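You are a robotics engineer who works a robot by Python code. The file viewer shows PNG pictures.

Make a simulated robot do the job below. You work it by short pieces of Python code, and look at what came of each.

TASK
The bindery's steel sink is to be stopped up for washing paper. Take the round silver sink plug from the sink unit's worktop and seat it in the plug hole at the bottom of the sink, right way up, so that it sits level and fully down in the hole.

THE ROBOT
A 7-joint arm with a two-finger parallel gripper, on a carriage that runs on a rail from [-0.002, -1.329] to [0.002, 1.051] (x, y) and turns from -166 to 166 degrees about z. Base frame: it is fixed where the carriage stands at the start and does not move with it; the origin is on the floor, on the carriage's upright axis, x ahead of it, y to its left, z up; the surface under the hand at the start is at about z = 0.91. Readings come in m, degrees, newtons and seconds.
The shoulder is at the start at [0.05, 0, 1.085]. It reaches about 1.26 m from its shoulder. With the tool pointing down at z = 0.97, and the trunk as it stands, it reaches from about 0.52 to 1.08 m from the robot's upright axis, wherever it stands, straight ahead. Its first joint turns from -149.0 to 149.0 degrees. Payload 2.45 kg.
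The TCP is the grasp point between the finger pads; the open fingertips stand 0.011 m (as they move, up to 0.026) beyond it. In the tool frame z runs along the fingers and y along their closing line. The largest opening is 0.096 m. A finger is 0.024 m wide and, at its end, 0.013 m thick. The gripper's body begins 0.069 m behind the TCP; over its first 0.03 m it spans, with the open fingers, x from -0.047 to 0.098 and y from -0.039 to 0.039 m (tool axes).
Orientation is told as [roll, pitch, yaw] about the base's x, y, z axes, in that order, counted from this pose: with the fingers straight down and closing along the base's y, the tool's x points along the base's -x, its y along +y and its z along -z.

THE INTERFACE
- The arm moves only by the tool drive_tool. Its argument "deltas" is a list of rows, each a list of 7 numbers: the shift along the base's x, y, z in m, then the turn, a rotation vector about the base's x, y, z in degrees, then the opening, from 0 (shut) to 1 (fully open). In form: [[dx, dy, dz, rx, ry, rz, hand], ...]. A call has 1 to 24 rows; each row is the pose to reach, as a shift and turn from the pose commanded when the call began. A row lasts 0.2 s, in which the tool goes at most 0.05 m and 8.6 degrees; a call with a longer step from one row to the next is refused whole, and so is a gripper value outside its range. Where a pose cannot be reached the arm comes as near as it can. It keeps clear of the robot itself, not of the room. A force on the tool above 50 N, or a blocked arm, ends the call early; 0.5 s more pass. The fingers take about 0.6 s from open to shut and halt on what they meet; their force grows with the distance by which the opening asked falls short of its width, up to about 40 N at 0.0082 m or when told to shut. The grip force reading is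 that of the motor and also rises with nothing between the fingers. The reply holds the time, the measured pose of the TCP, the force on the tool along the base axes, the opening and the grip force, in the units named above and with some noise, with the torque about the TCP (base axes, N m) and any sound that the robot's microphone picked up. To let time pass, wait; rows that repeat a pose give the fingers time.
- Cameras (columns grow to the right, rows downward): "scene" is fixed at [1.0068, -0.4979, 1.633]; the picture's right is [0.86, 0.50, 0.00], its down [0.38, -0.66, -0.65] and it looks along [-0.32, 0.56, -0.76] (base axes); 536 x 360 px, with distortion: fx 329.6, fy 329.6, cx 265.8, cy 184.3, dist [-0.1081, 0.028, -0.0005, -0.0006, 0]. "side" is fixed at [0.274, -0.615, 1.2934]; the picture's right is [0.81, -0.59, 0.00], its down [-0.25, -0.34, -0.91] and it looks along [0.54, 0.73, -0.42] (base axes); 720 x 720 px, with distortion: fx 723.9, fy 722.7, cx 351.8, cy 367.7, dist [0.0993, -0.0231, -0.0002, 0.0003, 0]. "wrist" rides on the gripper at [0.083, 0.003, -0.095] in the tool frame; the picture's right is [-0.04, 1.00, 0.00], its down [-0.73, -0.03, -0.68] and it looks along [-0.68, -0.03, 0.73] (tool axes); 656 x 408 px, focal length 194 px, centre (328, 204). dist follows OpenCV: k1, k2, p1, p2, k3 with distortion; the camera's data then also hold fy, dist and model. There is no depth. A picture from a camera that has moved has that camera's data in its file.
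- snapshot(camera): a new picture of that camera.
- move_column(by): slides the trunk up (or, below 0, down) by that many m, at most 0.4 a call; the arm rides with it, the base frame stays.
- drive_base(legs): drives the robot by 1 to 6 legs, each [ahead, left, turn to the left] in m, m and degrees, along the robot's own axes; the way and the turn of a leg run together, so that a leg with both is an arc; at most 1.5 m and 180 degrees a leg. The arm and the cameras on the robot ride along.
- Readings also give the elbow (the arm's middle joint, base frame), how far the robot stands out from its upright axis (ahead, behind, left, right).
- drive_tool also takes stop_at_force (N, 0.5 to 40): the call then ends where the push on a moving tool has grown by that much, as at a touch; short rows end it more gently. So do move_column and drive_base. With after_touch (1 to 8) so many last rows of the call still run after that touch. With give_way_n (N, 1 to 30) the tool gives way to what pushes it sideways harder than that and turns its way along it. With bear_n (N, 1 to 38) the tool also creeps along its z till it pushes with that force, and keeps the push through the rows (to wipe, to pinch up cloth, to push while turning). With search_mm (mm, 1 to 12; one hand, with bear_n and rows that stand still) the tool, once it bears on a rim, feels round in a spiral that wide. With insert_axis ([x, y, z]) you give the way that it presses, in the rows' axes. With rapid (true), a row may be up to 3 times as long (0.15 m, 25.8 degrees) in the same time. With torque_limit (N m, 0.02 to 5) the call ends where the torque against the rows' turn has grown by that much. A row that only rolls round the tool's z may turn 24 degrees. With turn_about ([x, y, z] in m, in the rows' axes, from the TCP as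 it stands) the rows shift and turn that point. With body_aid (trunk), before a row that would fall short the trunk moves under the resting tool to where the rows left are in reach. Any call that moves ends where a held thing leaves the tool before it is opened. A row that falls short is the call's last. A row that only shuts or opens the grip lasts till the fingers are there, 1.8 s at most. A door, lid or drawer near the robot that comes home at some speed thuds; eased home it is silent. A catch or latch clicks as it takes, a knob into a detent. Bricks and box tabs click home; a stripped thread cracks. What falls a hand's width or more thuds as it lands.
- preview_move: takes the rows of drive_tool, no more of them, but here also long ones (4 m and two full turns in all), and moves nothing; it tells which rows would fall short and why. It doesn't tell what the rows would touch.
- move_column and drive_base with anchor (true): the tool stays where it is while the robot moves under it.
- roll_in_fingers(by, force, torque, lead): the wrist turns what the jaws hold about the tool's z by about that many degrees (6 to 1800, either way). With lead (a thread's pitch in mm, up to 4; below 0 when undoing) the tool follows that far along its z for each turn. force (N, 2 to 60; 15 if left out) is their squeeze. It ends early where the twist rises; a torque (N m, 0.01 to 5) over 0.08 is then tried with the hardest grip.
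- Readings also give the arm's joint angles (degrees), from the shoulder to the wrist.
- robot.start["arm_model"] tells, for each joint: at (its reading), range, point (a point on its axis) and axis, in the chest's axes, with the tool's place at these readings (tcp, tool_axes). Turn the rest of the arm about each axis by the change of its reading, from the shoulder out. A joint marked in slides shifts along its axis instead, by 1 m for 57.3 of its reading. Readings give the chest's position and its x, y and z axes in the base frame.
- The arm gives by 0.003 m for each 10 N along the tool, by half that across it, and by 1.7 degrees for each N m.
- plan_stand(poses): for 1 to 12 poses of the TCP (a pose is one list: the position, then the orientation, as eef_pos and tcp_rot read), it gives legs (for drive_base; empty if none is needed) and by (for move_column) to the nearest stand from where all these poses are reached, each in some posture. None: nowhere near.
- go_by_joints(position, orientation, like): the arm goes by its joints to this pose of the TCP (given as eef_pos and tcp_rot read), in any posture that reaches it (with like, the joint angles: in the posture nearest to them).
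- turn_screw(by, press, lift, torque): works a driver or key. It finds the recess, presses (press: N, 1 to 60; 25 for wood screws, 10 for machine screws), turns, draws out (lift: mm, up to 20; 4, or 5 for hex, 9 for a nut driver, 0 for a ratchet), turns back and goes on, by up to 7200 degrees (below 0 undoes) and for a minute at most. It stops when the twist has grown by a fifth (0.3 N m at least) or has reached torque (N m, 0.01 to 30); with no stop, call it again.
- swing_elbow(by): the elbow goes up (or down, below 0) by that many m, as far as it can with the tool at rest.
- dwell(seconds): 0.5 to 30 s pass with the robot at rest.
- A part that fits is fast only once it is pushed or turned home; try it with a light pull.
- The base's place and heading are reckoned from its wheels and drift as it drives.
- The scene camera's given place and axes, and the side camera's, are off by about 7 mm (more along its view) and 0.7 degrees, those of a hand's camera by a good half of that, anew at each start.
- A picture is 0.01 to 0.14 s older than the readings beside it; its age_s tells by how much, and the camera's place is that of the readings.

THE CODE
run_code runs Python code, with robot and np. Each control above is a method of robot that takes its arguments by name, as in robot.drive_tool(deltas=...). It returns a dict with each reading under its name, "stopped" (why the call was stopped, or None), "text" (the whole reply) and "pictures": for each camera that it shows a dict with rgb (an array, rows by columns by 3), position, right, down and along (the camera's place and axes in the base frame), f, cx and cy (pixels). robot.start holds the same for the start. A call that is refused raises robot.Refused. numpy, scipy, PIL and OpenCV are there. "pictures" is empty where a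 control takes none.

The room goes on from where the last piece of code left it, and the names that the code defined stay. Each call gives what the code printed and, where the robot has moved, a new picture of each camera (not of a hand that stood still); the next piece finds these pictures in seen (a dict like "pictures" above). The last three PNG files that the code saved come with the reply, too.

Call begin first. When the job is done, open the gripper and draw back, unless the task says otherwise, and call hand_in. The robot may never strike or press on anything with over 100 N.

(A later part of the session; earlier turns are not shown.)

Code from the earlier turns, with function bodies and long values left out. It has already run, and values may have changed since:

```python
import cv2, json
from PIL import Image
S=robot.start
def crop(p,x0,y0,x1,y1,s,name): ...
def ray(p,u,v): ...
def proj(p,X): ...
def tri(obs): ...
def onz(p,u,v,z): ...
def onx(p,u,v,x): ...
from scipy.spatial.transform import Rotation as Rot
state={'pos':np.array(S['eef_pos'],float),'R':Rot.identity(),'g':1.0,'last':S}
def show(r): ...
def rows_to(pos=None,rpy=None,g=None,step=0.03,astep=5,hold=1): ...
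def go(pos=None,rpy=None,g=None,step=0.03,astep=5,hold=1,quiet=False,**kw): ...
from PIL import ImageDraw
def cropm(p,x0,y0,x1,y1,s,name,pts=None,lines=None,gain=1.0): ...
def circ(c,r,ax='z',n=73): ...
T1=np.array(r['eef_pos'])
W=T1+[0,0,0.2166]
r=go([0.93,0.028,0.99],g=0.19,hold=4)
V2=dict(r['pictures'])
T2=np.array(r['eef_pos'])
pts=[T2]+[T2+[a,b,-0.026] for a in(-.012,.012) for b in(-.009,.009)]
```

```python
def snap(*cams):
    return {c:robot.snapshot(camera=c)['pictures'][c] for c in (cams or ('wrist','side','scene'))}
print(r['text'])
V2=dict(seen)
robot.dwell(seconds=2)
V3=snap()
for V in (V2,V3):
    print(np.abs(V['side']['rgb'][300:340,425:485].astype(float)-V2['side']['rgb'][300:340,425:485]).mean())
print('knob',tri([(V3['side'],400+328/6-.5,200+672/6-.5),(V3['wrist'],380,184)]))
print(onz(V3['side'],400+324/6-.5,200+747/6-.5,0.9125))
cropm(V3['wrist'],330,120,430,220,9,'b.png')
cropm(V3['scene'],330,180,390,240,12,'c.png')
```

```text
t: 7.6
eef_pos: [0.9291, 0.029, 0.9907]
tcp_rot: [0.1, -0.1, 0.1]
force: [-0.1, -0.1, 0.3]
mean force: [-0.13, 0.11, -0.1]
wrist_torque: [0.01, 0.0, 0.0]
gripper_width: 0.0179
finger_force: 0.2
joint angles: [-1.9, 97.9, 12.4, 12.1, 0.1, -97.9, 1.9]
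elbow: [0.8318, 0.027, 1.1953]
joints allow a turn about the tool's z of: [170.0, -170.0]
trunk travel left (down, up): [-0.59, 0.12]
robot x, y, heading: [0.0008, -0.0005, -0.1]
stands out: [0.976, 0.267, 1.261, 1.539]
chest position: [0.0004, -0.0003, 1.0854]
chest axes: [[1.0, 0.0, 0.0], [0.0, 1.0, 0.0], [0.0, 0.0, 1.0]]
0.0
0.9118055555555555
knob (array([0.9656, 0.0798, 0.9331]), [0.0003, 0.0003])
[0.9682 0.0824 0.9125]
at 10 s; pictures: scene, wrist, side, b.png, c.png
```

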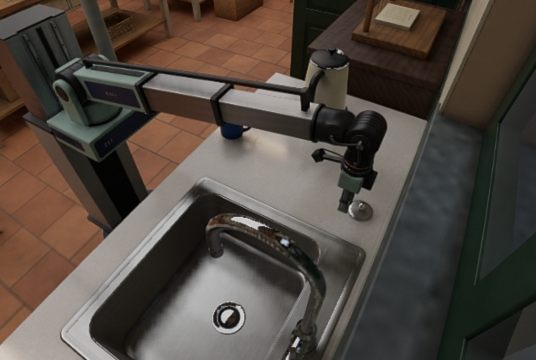

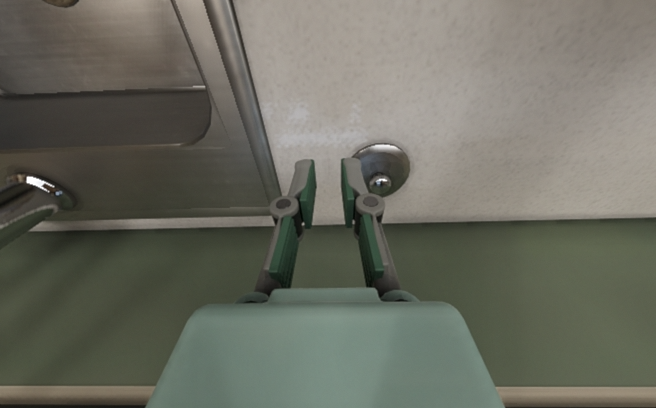

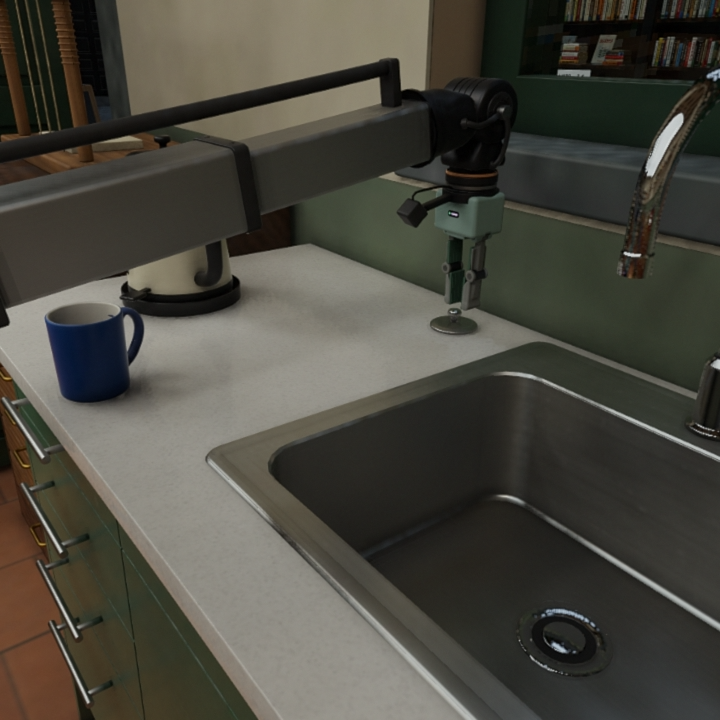

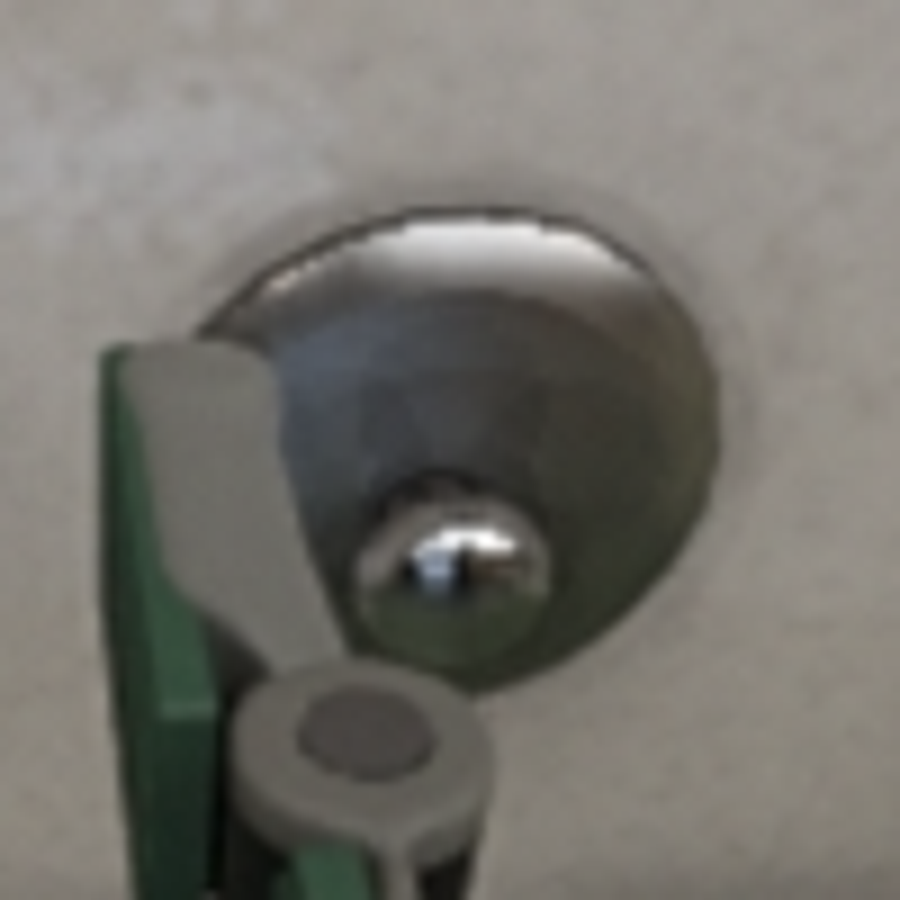

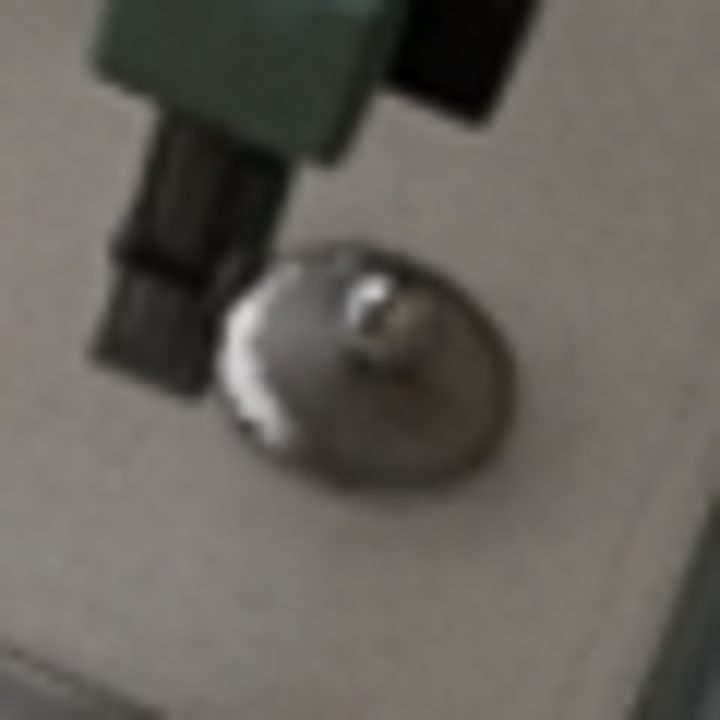

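```python
r=go([0.95,0.080,0.99],g=0.42,step=0.02,hold=2)
V4=snap('wrist')
r=go([0.966,0.080,0.975],step=0.01,hold=3,stop_at_force=5)
V5=snap();T5=np.array(r['eef_pos'])
K=np.array([0.9656,0.0798,0.9331])
pts=[T5]+[T5+[a,b,-0.024] for a in(-.012,.012) for b in(-.02,.02)]+[K]
cropm(V5['side'],400,230,520,350,8,'a.png',pts=pts,gain=1.6)
cropm(V5['wrist'],270,90,390,230,7,'b.png',pts=pts,lines=[circ([0.966,0.080,0.9125],0.034)])
cropm(V5['scene'],330,170,400,240,12,'c.png',pts=pts,gain=1.4)
```

```text
{'stopped': None, 't': 10.7, 'eef_pos': [0.9497, 0.0798, 0.9914], 'tcp_rot': [-0.1, 0.0, 0.1], 'force': [-0.7, -0.6, 0.9], 'wrist_torque': [0.01, 0.04, 0.01], 'gripper_width': 0.0397, 'finger_force': 0.0, 'joint angles': [-5.1, 97.8, 13.0, 12.8, 0.0, -97.7, 5.0], 'chest position': [0.0004, -0.0003, 1.0854]}
{'stopped': None, 't': 12.3, 'eef_pos': [0.9641, 0.0808, 0.975], 'tcp_rot': [0.0, -0.1, 0.1], 'force': [0.6, -0.1, 0.4], 'wrist_torque': [-0.01, 0.02, 0.01], 'gripper_width': 0.0397, 'finger_force': 0.0, 'joint angles': [-5.0, 96.7, 13.4, 13.2, 0.0, -96.6, 4.9], 'chest position': [0.0004, -0.0003, 1.0854]}
at 12 s; pictures: scene, wrist, side, a.png, b.png, c.png
```

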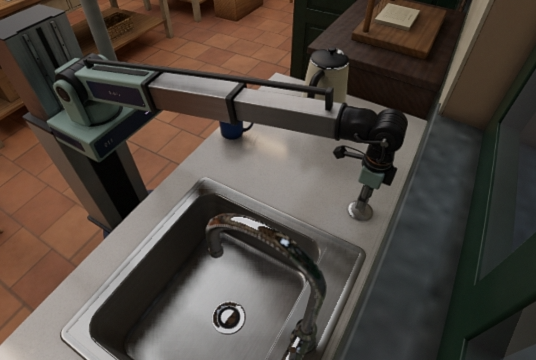

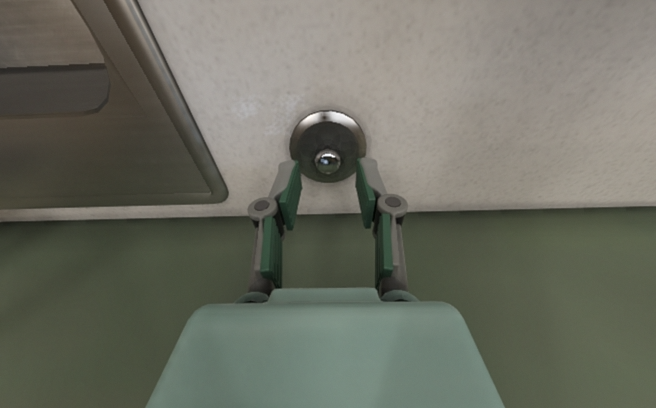

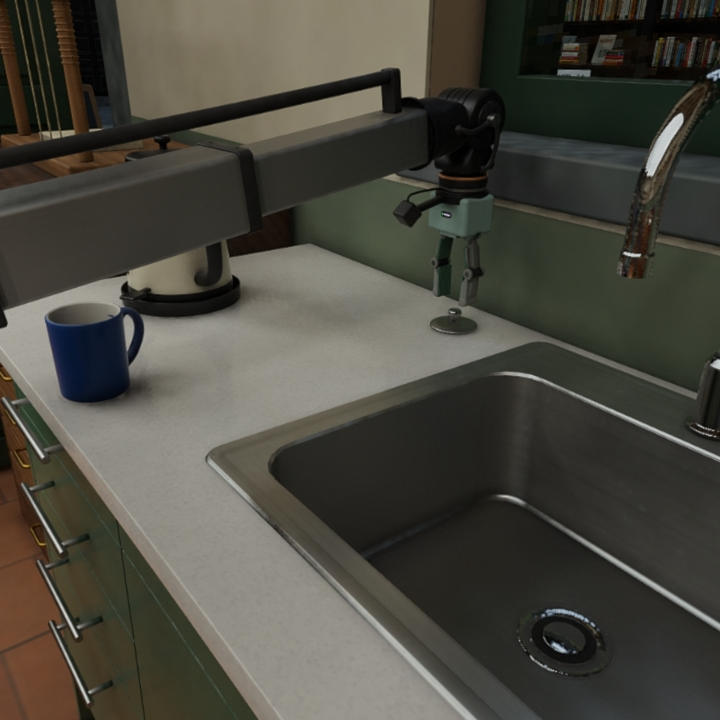

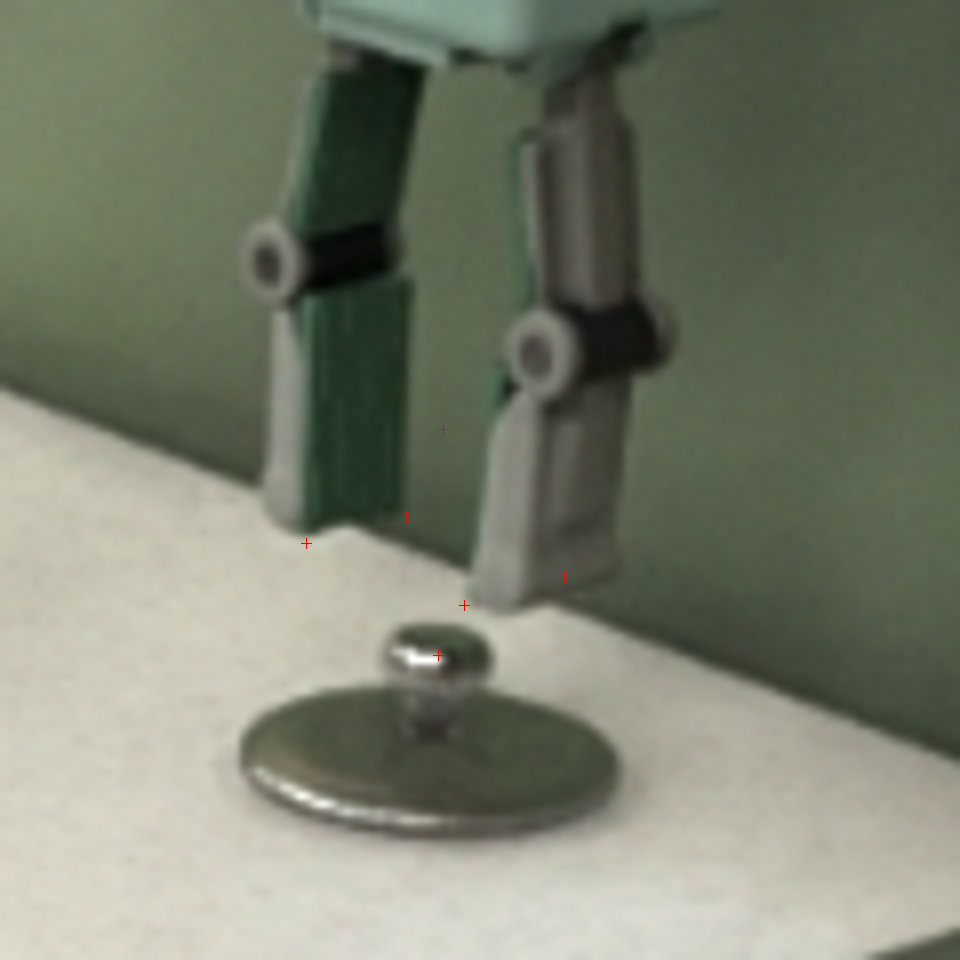

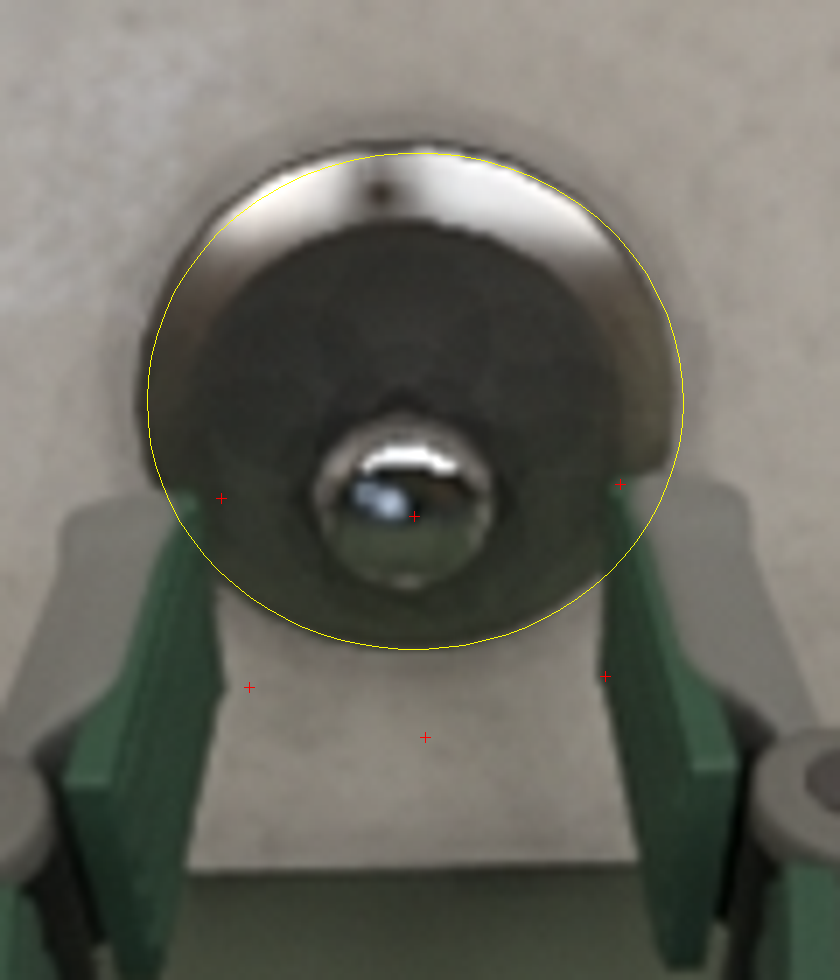

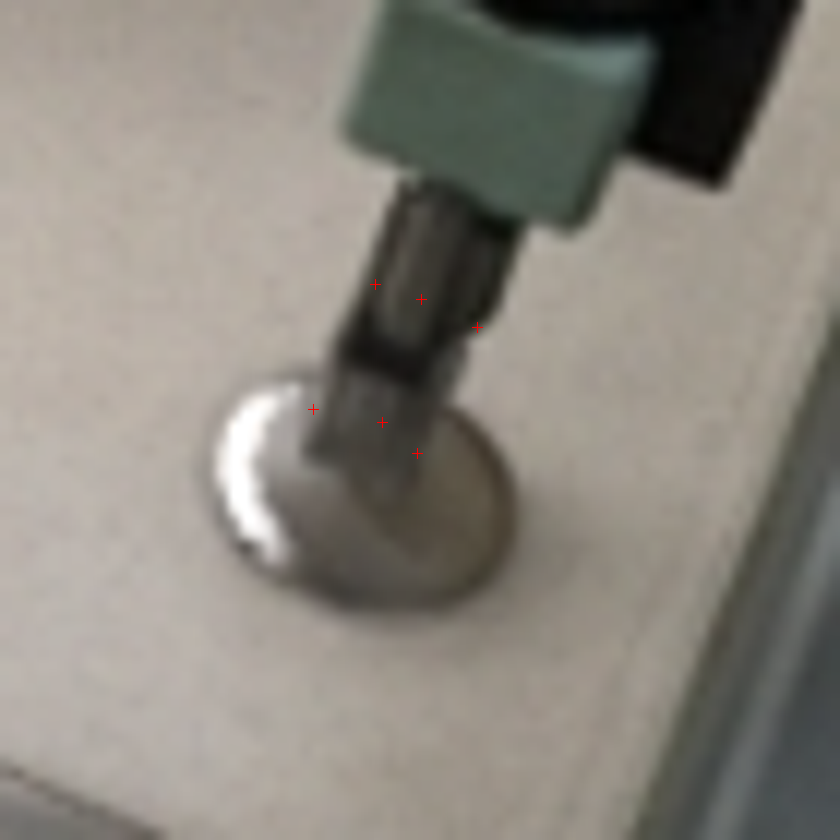

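```python
r=go([0.9655,0.080,0.9465],step=0.005,hold=3,stop_at_force=3)
V6=snap();T6=np.array(r['eef_pos'])
pts=[T6]+[T6+[a,b,-0.024] for a in(-.012,.012) for b in(-.02,.02)]+[K]
cropm(V6['side'],400,250,520,350,8,'a.png',pts=pts,gain=1.6)
cropm(V6['wrist'],260,80,400,230,6,'b.png',pts=pts)
```

```text
{'stopped': None, 't': 14.3, 'eef_pos': [0.9652, 0.0795, 0.9468], 'tcp_rot': [0.0, -0.1, 0.1], 'force': [0.4, -0.6, -0.4], 'wrist_torque': [0.01, -0.01, 0.02], 'gripper_width': 0.0397, 'finger_force': 0.0, 'joint angles': [-5.0, 94.9, 13.3, 13.1, 0.0, -94.8, 4.9], 'chest position': [0.0004, -0.0003, 1.0854]}
at 14 s; pictures: scene, wrist, side, a.png, b.png
```

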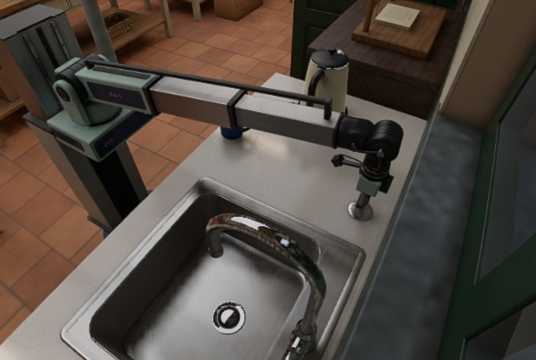

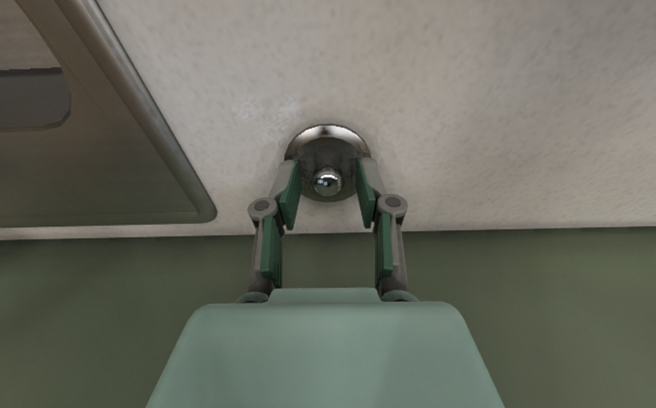

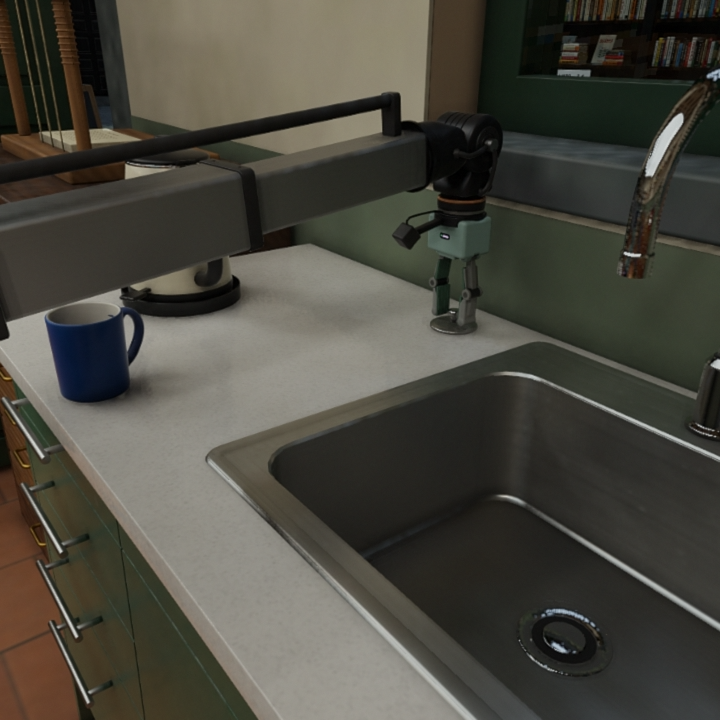

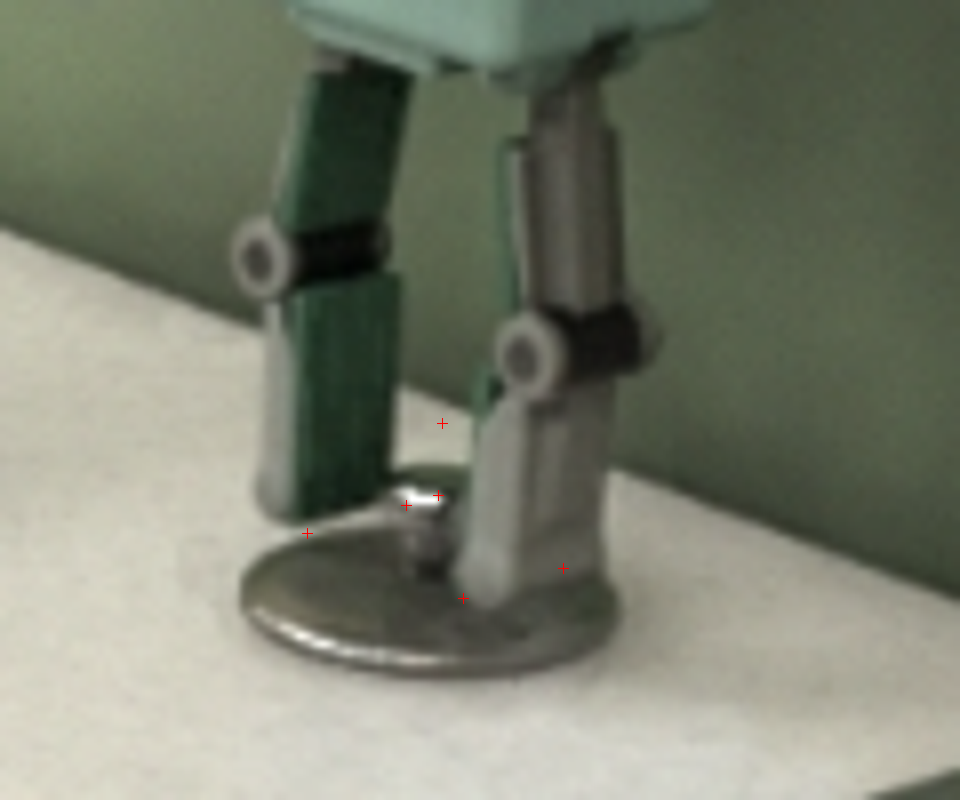

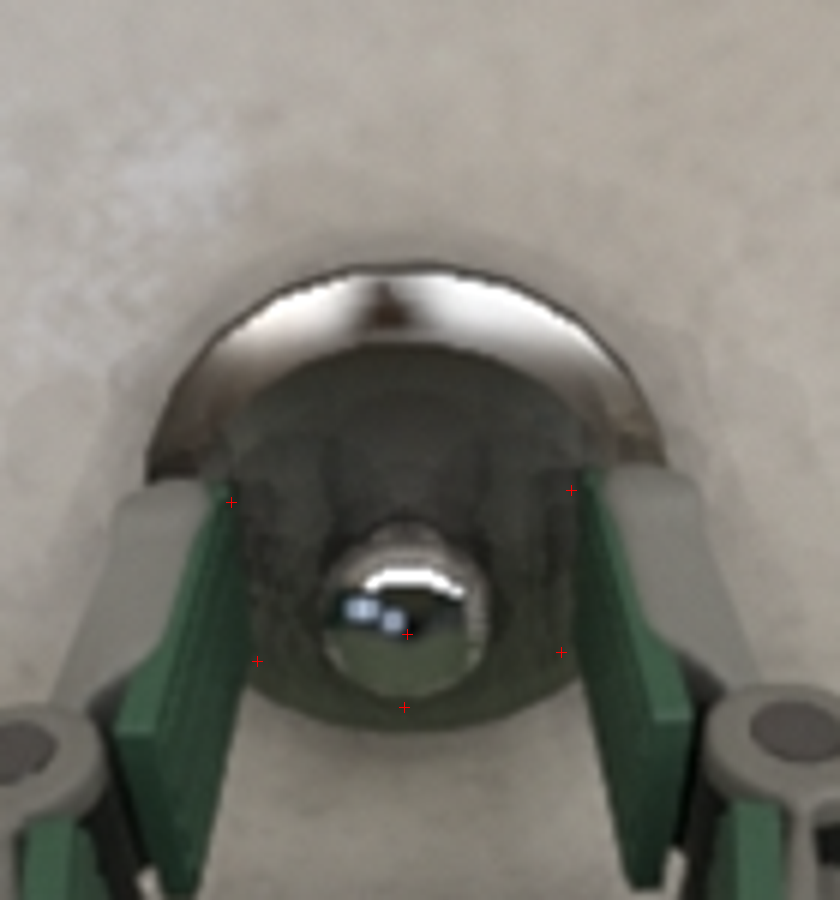

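```python
r=go([0.965,0.080,0.9445],step=0.002,hold=2,stop_at_force=3)
rows=[[0,0,0,0,0,0,g] for g in (0.36,0.30,0.25,0.20,0.15,0.08,0.0,0.0,0.0)]
r=robot.drive_tool(deltas=rows);state['g']=0.0;print(r['text'])
Tg=np.array(r['eef_pos']);Vg=snap()
r=go([0.96,0.080,0.975],step=0.008,hold=3);print(r['text'])
V7=snap();T7=np.array(r['eef_pos'])
cropm(V7['side'],400,240,520,340,8,'a.png',gain=1.6)
cropm(V7['wrist'],260,100,400,230,6,'b.png')
cropm(Vg['wrist'],260,100,400,230,6,'c.png')
```

```text
{'stopped': None, 't': 15.3, 'eef_pos': [0.9626, 0.0794, 0.9446], 'tcp_rot': [0.0, -0.1, 0.1], 'force': [0.8, -0.2, -0.4], 'wrist_torque': [-0.01, 0.0, -0.01], 'gripper_width': 0.0397, 'finger_force': 0.2, 'joint angles': [-5.0, 94.8, 13.3, 13.0, 0.0, -94.7, 4.9], 'chest position': [0.0004, -0.0003, 1.0854]}
t: 17.7
eef_pos: [0.9626, 0.0794, 0.9445]
tcp_rot: [-0.1, -0.1, 0.1]
force: [-0.1, 1.0, 0.5]
mean force: [-0.08, 0.11, 0.15]
wrist_torque: [-0.03, 0.0, 0.02]
gripper_width: 0.0205
finger_force: 39.9
joint angles: [-5.0, 94.8, 13.3, 13.0, 0.0, -94.7, 4.9]
elbow: [0.8626, 0.0702, 1.1539]
joints allow a turn about the tool's z of: [160.0, -170.0]
trunk travel left (down, up): [-0.59, 0.12]
robot x, y, heading: [0.0008, -0.0005, -0.1]
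stands out: [1.01, 0.267, 1.261, 1.539]
chest position: [0.0004, -0.0003, 1.0854]
chest axes: [[1.0, 0.0, 0.0], [0.0, 1.0, 0.0], [0.0, 0.0, 1.0]]
{'stopped': None, 't': 19.2, 'eef_pos': [0.9602, 0.0808, 0.9767], 'tcp_rot': [-0.1, -0.1, 0.1], 'force': [0.7, -0.2, -0.1], 'wrist_torque': [0.03, 0.0, 0.0], 'gripper_width': 0.0205, 'finger_force': 39.7, 'joint angles': [-5.1, 96.7, 13.3, 13.0, 0.0, -96.6, 5.0], 'chest position': [0.0004, -0.0003, 1.0854]}
t: 19.2
eef_pos: [0.9602, 0.0808, 0.9767]
tcp_rot: [-0.1, -0.1, 0.1]
force: [0.7, -0.2, -0.1]
mean force: [0.13, -0.09, -0.57]
wrist_torque: [0.03, 0.0, 0.0]
gripper_width: 0.0205
finger_force: 39.7
joint angles: [-5.1, 96.7, 13.3, 13.0, 0.0, -96.6, 5.0]
elbow: [0.8573, 0.0741, 1.1792]
joints allow a turn about the tool's z of: [160.0, -170.0]
trunk travel left (down, up): [-0.59, 0.12]
robot x, y, heading: [0.0008, -0.0005, -0.1]
stands out: [1.007, 0.267, 1.261, 1.539]
chest position: [0.0004, -0.0003, 1.0854]
chest axes: [[1.0, 0.0, 0.0], [0.0, 1.0, 0.0], [0.0, 0.0, 1.0]]
at 19 s; pictures: scene, wrist, side, a.png, b.png, c.png
```

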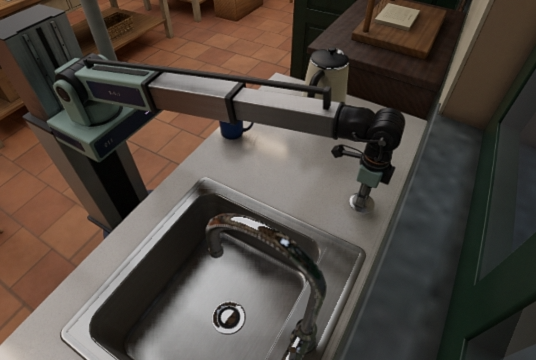

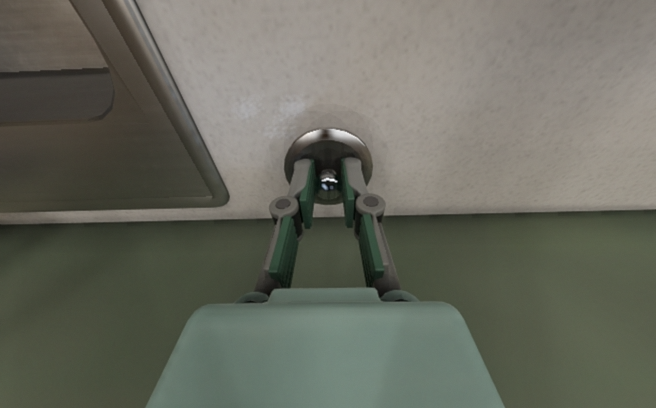

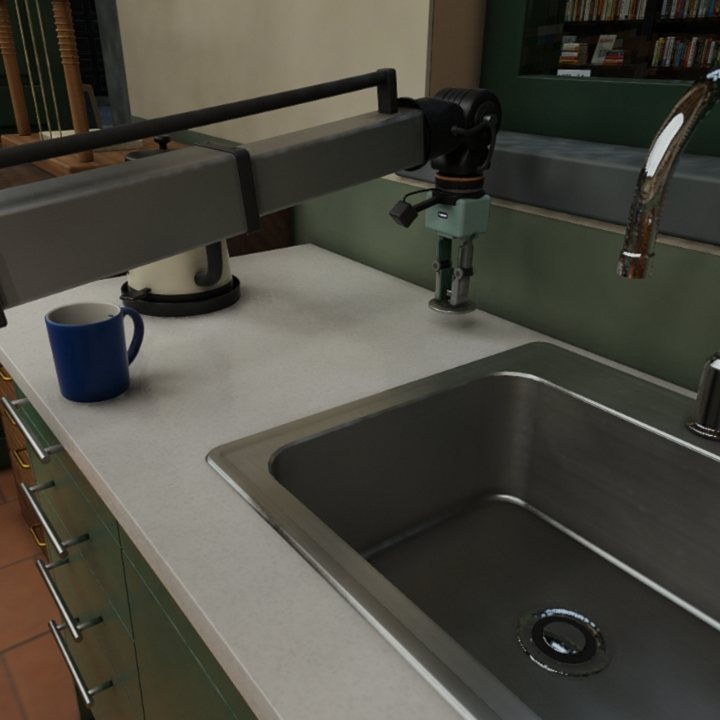

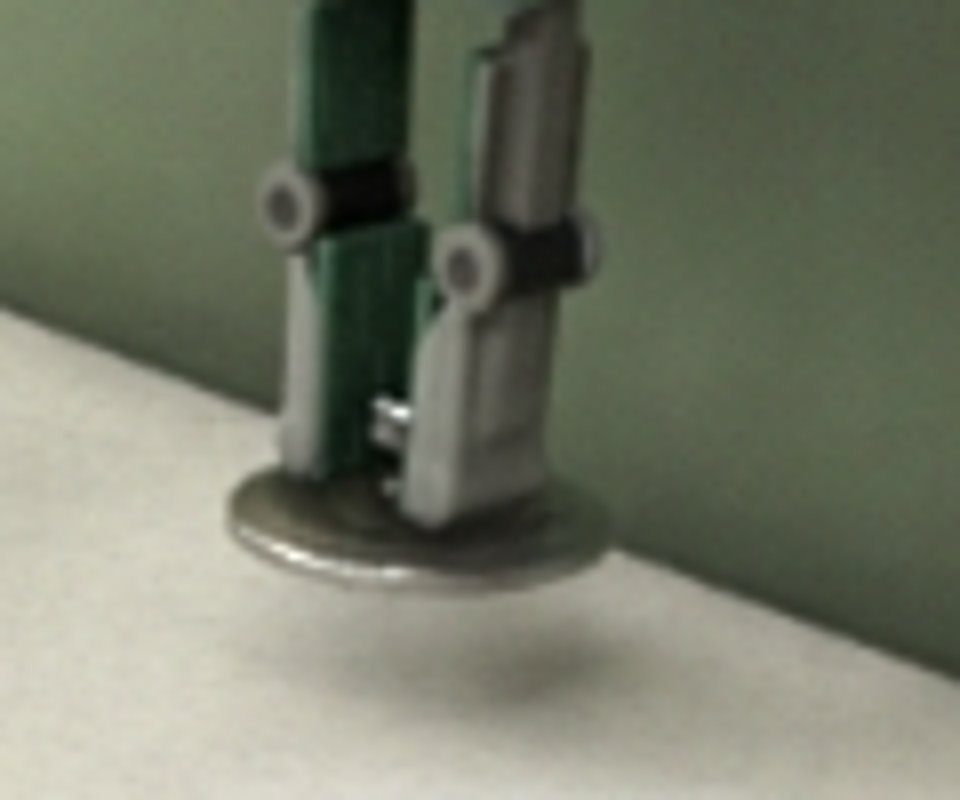

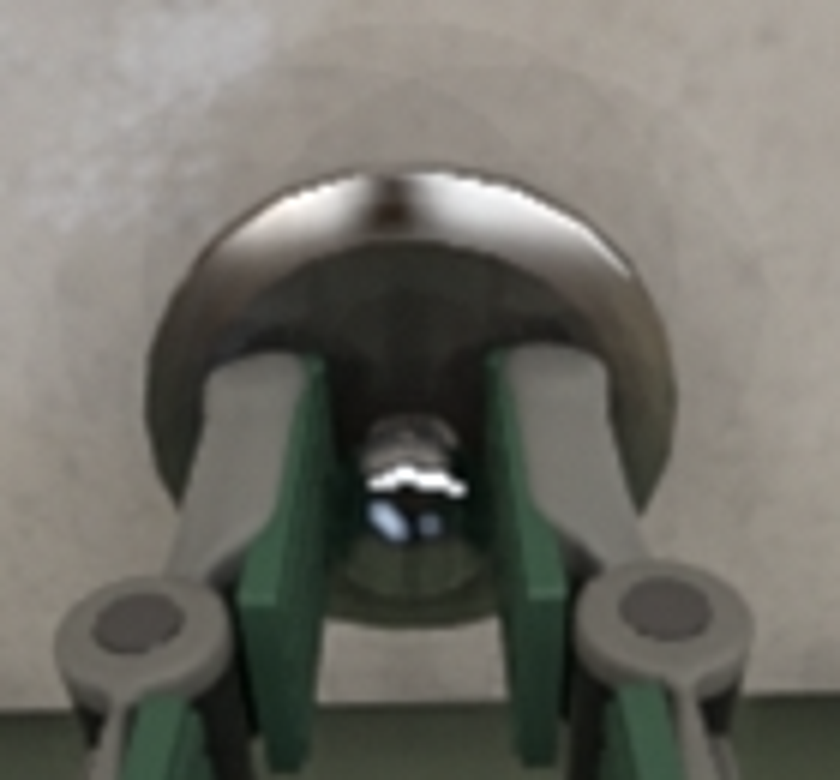

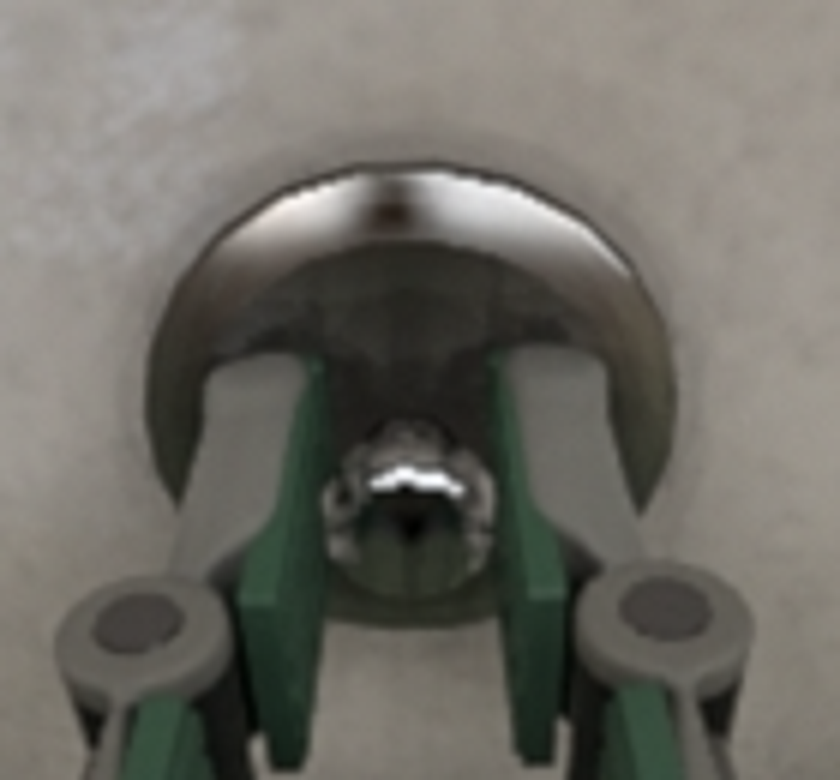

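```python
r=go([0.90,0.06,1.01],step=0.015)
r=go([0.735,-0.17,1.0],step=0.02,hold=2)
V8=snap()
cropm(V8['wrist'],260,100,400,230,6,'b.png')
```

```text
{'stopped': None, 't': 21.0, 'eef_pos': [0.9, 0.0609, 1.0111], 'tcp_rot': [-0.1, -0.1, 0.1], 'force': [0.2, 0.8, -1.1], 'wrist_torque': [0.02, -0.01, 0.03], 'gripper_width': 0.0205, 'finger_force': 39.7, 'joint angles': [-4.1, 99.5, 11.7, 11.4, 0.0, -99.5, 4.0], 'chest position': [0.0004, -0.0003, 1.0854]}
{'stopped': None, 't': 24.6, 'eef_pos': [0.7348, -0.1703, 1.0012], 'tcp_rot': [-0.1, -0.1, 0.1], 'force': [-0.4, -0.3, -0.6], 'wrist_torque': [0.02, -0.02, -0.01], 'gripper_width': 0.0205, 'finger_force': 39.8, 'joint angles': [14.0, 100.6, 7.5, 7.3, 0.0, -100.5, -14.0], 'chest position': [0.0004, -0.0003, 1.0854]}
at 25 s; pictures: scene, wrist, side, b.png
```

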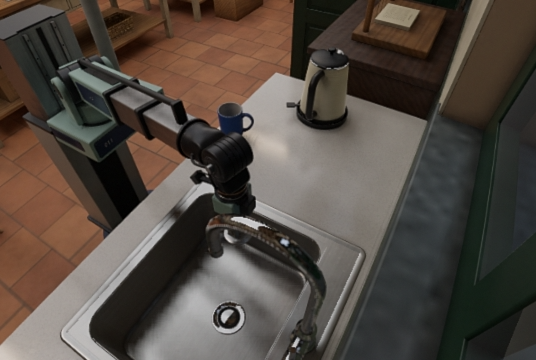

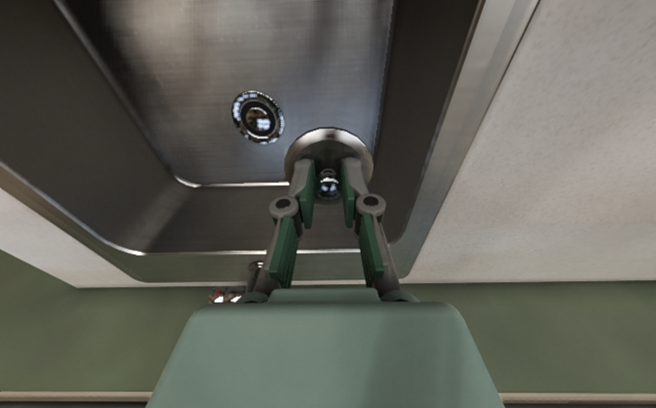

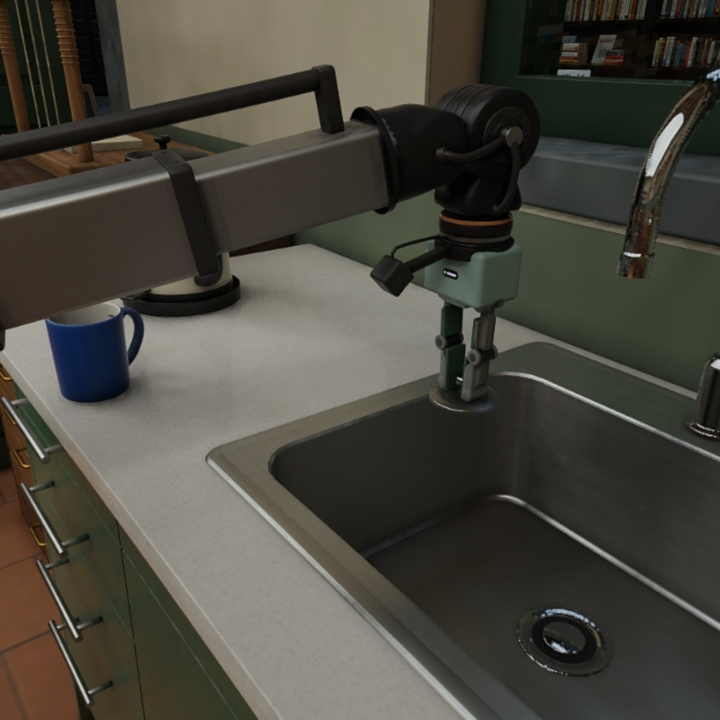

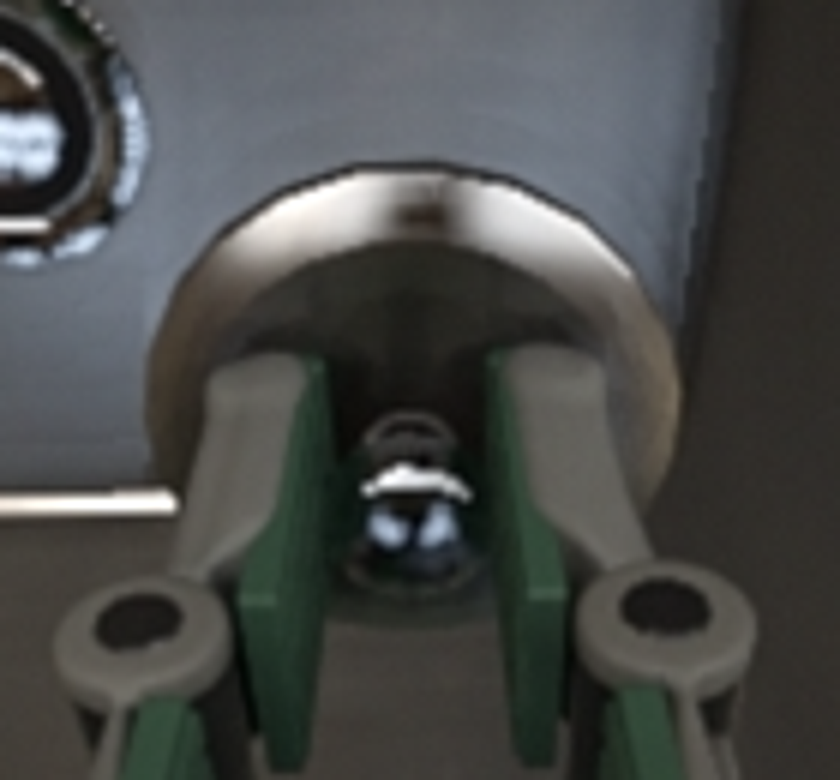

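```python
r=go([0.735,-0.18,0.90],step=0.015,hold=2)
V9=snap('wrist')
r=go([0.735,-0.195,0.82],step=0.01,hold=2,stop_at_force=6)
V10=snap();T10=np.array(r['eef_pos'])
D=np.array([0.773,-0.297,0.738])
c=proj(V10['wrist'],D)[0].astype(int);print(c)
cropm(V10['wrist'],c[0]-75,c[1]-65,c[0]+75,c[1]+65,6,'b.png',lines=[circ(D,0.045),circ(D,0.030)],gain=1.4)
```

```text
{'stopped': None, 't': 26.5, 'eef_pos': [0.7332, -0.179, 0.9003], 'tcp_rot': [-0.1, -0.1, 0.1], 'force': [0.8, 0.6, -0.8], 'wrist_torque': [-0.01, -0.02, 0.02], 'gripper_width': 0.0205, 'finger_force': 40.6, 'joint angles': [14.7, 92.6, 7.2, 7.0, 0.0, -92.5, -14.8], 'chest position': [0.0004, -0.0003, 1.0854]}
{'stopped': None, 't': 30.4, 'eef_pos': [0.7339, -0.1946, 0.8199], 'tcp_rot': [-0.1, -0.1, 0.1], 'force': [0.0, 0.3, -0.4], 'wrist_torque': [-0.03, -0.02, 0.03], 'gripper_width': 0.0205, 'finger_force': 40.0, 'joint angles': [15.9, 86.1, 7.4, 7.1, 0.1, -86.0, -16.0], 'chest position': [0.0004, -0.0003, 1.0854]}
[237 178]
at 30 s; pictures: scene, wrist, side, b.png
```

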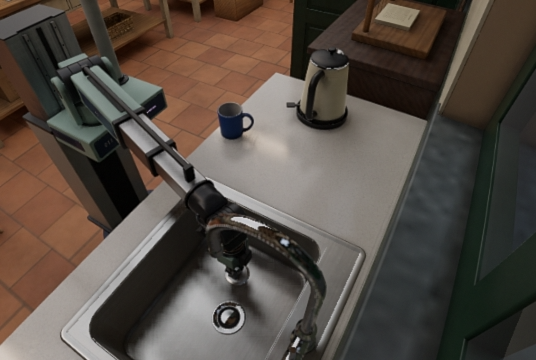

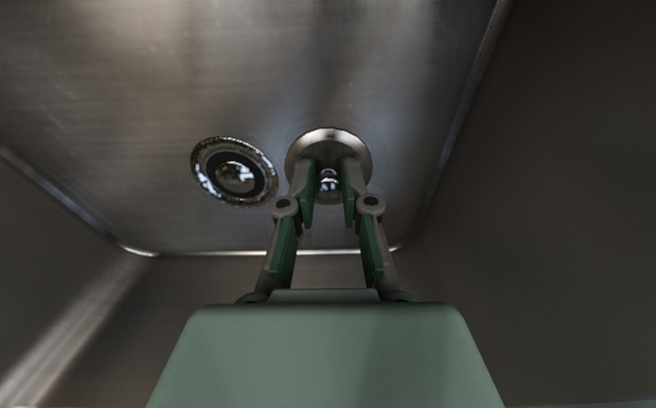

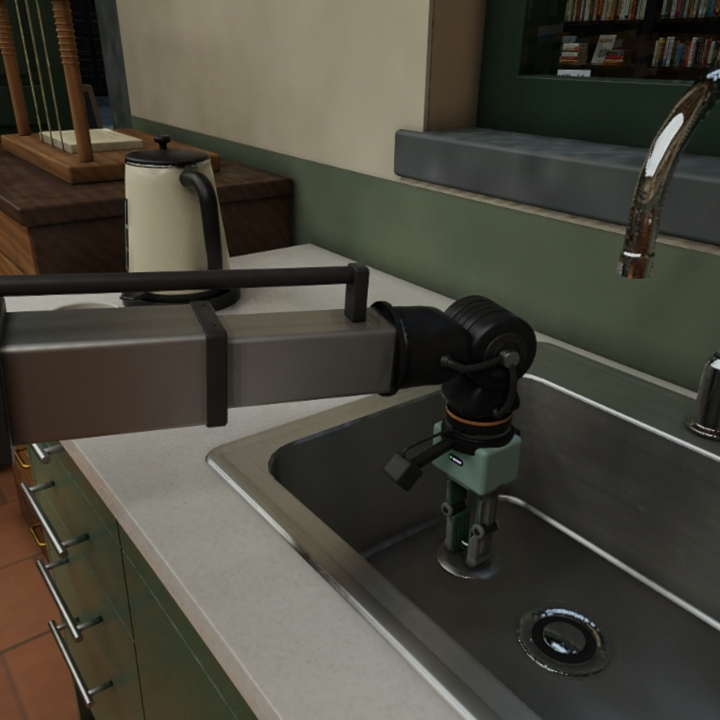

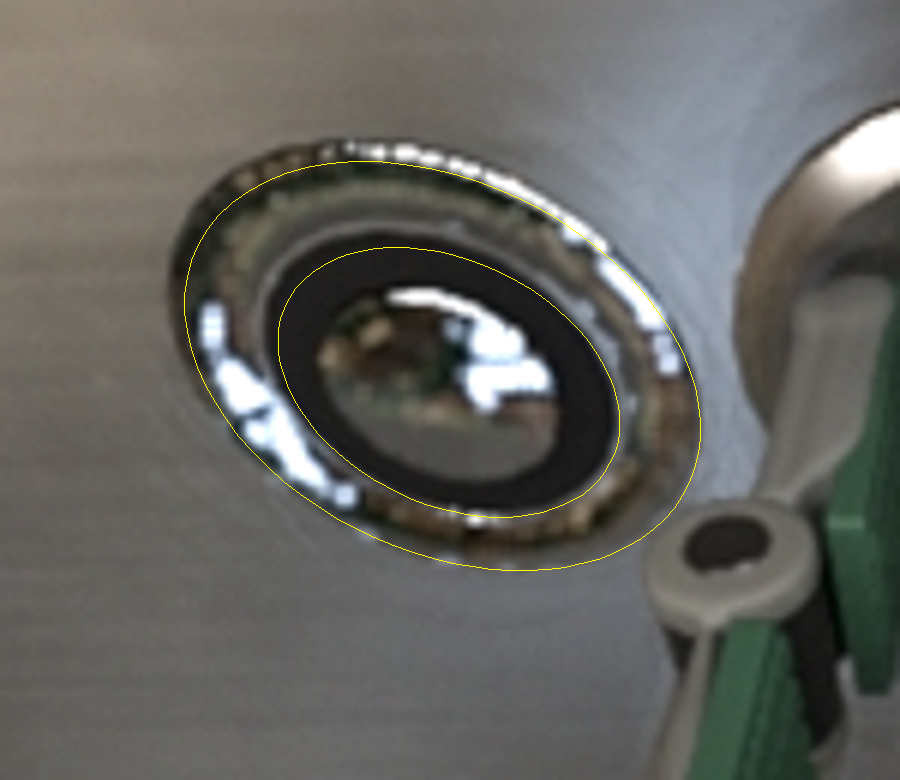

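```python
r=go([0.76,-0.215,0.81],step=0.01,hold=2,stop_at_force=6)
V11=snap('wrist','side')
r=go([0.80,-0.297,0.81],step=0.01,hold=2,stop_at_force=6)
V12=snap();
from scipy.ndimage import map_coordinates
def rect(p,c,half=0.06,n=480):
    g=np.linspace(-half,half,n)
    X,Y=np.meshgrid(g,g,indexing='ij')   # rows: +x down, cols: +y right
    Pp=np.stack([c[0]+X.ravel(),c[1]+Y.ravel(),np.full(X.size,c[2])],1)
    uv=proj(p,Pp).reshape(n,n,2).astype(np.float32)
    return cv2.remap(np.asarray(p['rgb'],np.uint8),uv[...,0],uv[...,1],cv2.INTER_CUBIC)
def panel(views,c,name,rs=(0.031,0.046),gain=1.6,n=400,half=0.06):
    ims=[]
    for p in views:
        a=np.clip(rect(p,c,half,n).astype(float)*gain,0,255).astype(np.uint8).copy()
        for rr in rs: cv2.circle(a,(n//2,n//2),int(round(rr/half*n/2)),(255,255,0),1)
        cv2.drawMarker(a,(n//2,n//2),(255,0,0),cv2.MARKER_CROSS,10)
        ims.append(a)
    while len(ims)%3: ims.append(np.zeros_like(ims[0]))
    Image.fromarray(np.vstack([np.hstack(ims[i:i+3]) for i in range(0,len(ims),3)])).save(name)
panel([V8['wrist'],V9['wrist'],V10['wrist'],V11['wrist'],V10['side'],V10['scene']],[0.770,-0.298,0.739],'a.png')
```

```text
{'stopped': None, 't': 32.2, 'eef_pos': [0.7589, -0.2151, 0.8094], 'tcp_rot': [-0.1, -0.1, 0.1], 'force': [0.3, 1.0, -0.7], 'wrist_torque': [0.03, 0.01, -0.03], 'gripper_width': 0.0205, 'finger_force': 40.0, 'joint angles': [16.9, 85.6, 8.2, 8.0, 0.1, -85.5, -17.0], 'chest position': [0.0004, -0.0003, 1.0854]}
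{'stopped': None, 't': 36.4, 'eef_pos': [0.7992, -0.2968, 0.8103], 'tcp_rot': [-0.1, -0.1, 0.1], 'force': [0.1, 0.0, -0.6], 'wrist_torque': [-0.02, 0.0, 0.02], 'gripper_width': 0.0205, 'finger_force': 40.0, 'joint angles': [21.7, 85.9, 10.1, 9.9, 0.1, -85.9, -21.7], 'chest position': [0.0004, -0.0003, 1.0854]}
at 36 s; pictures: scene, wrist, side, a.png
```

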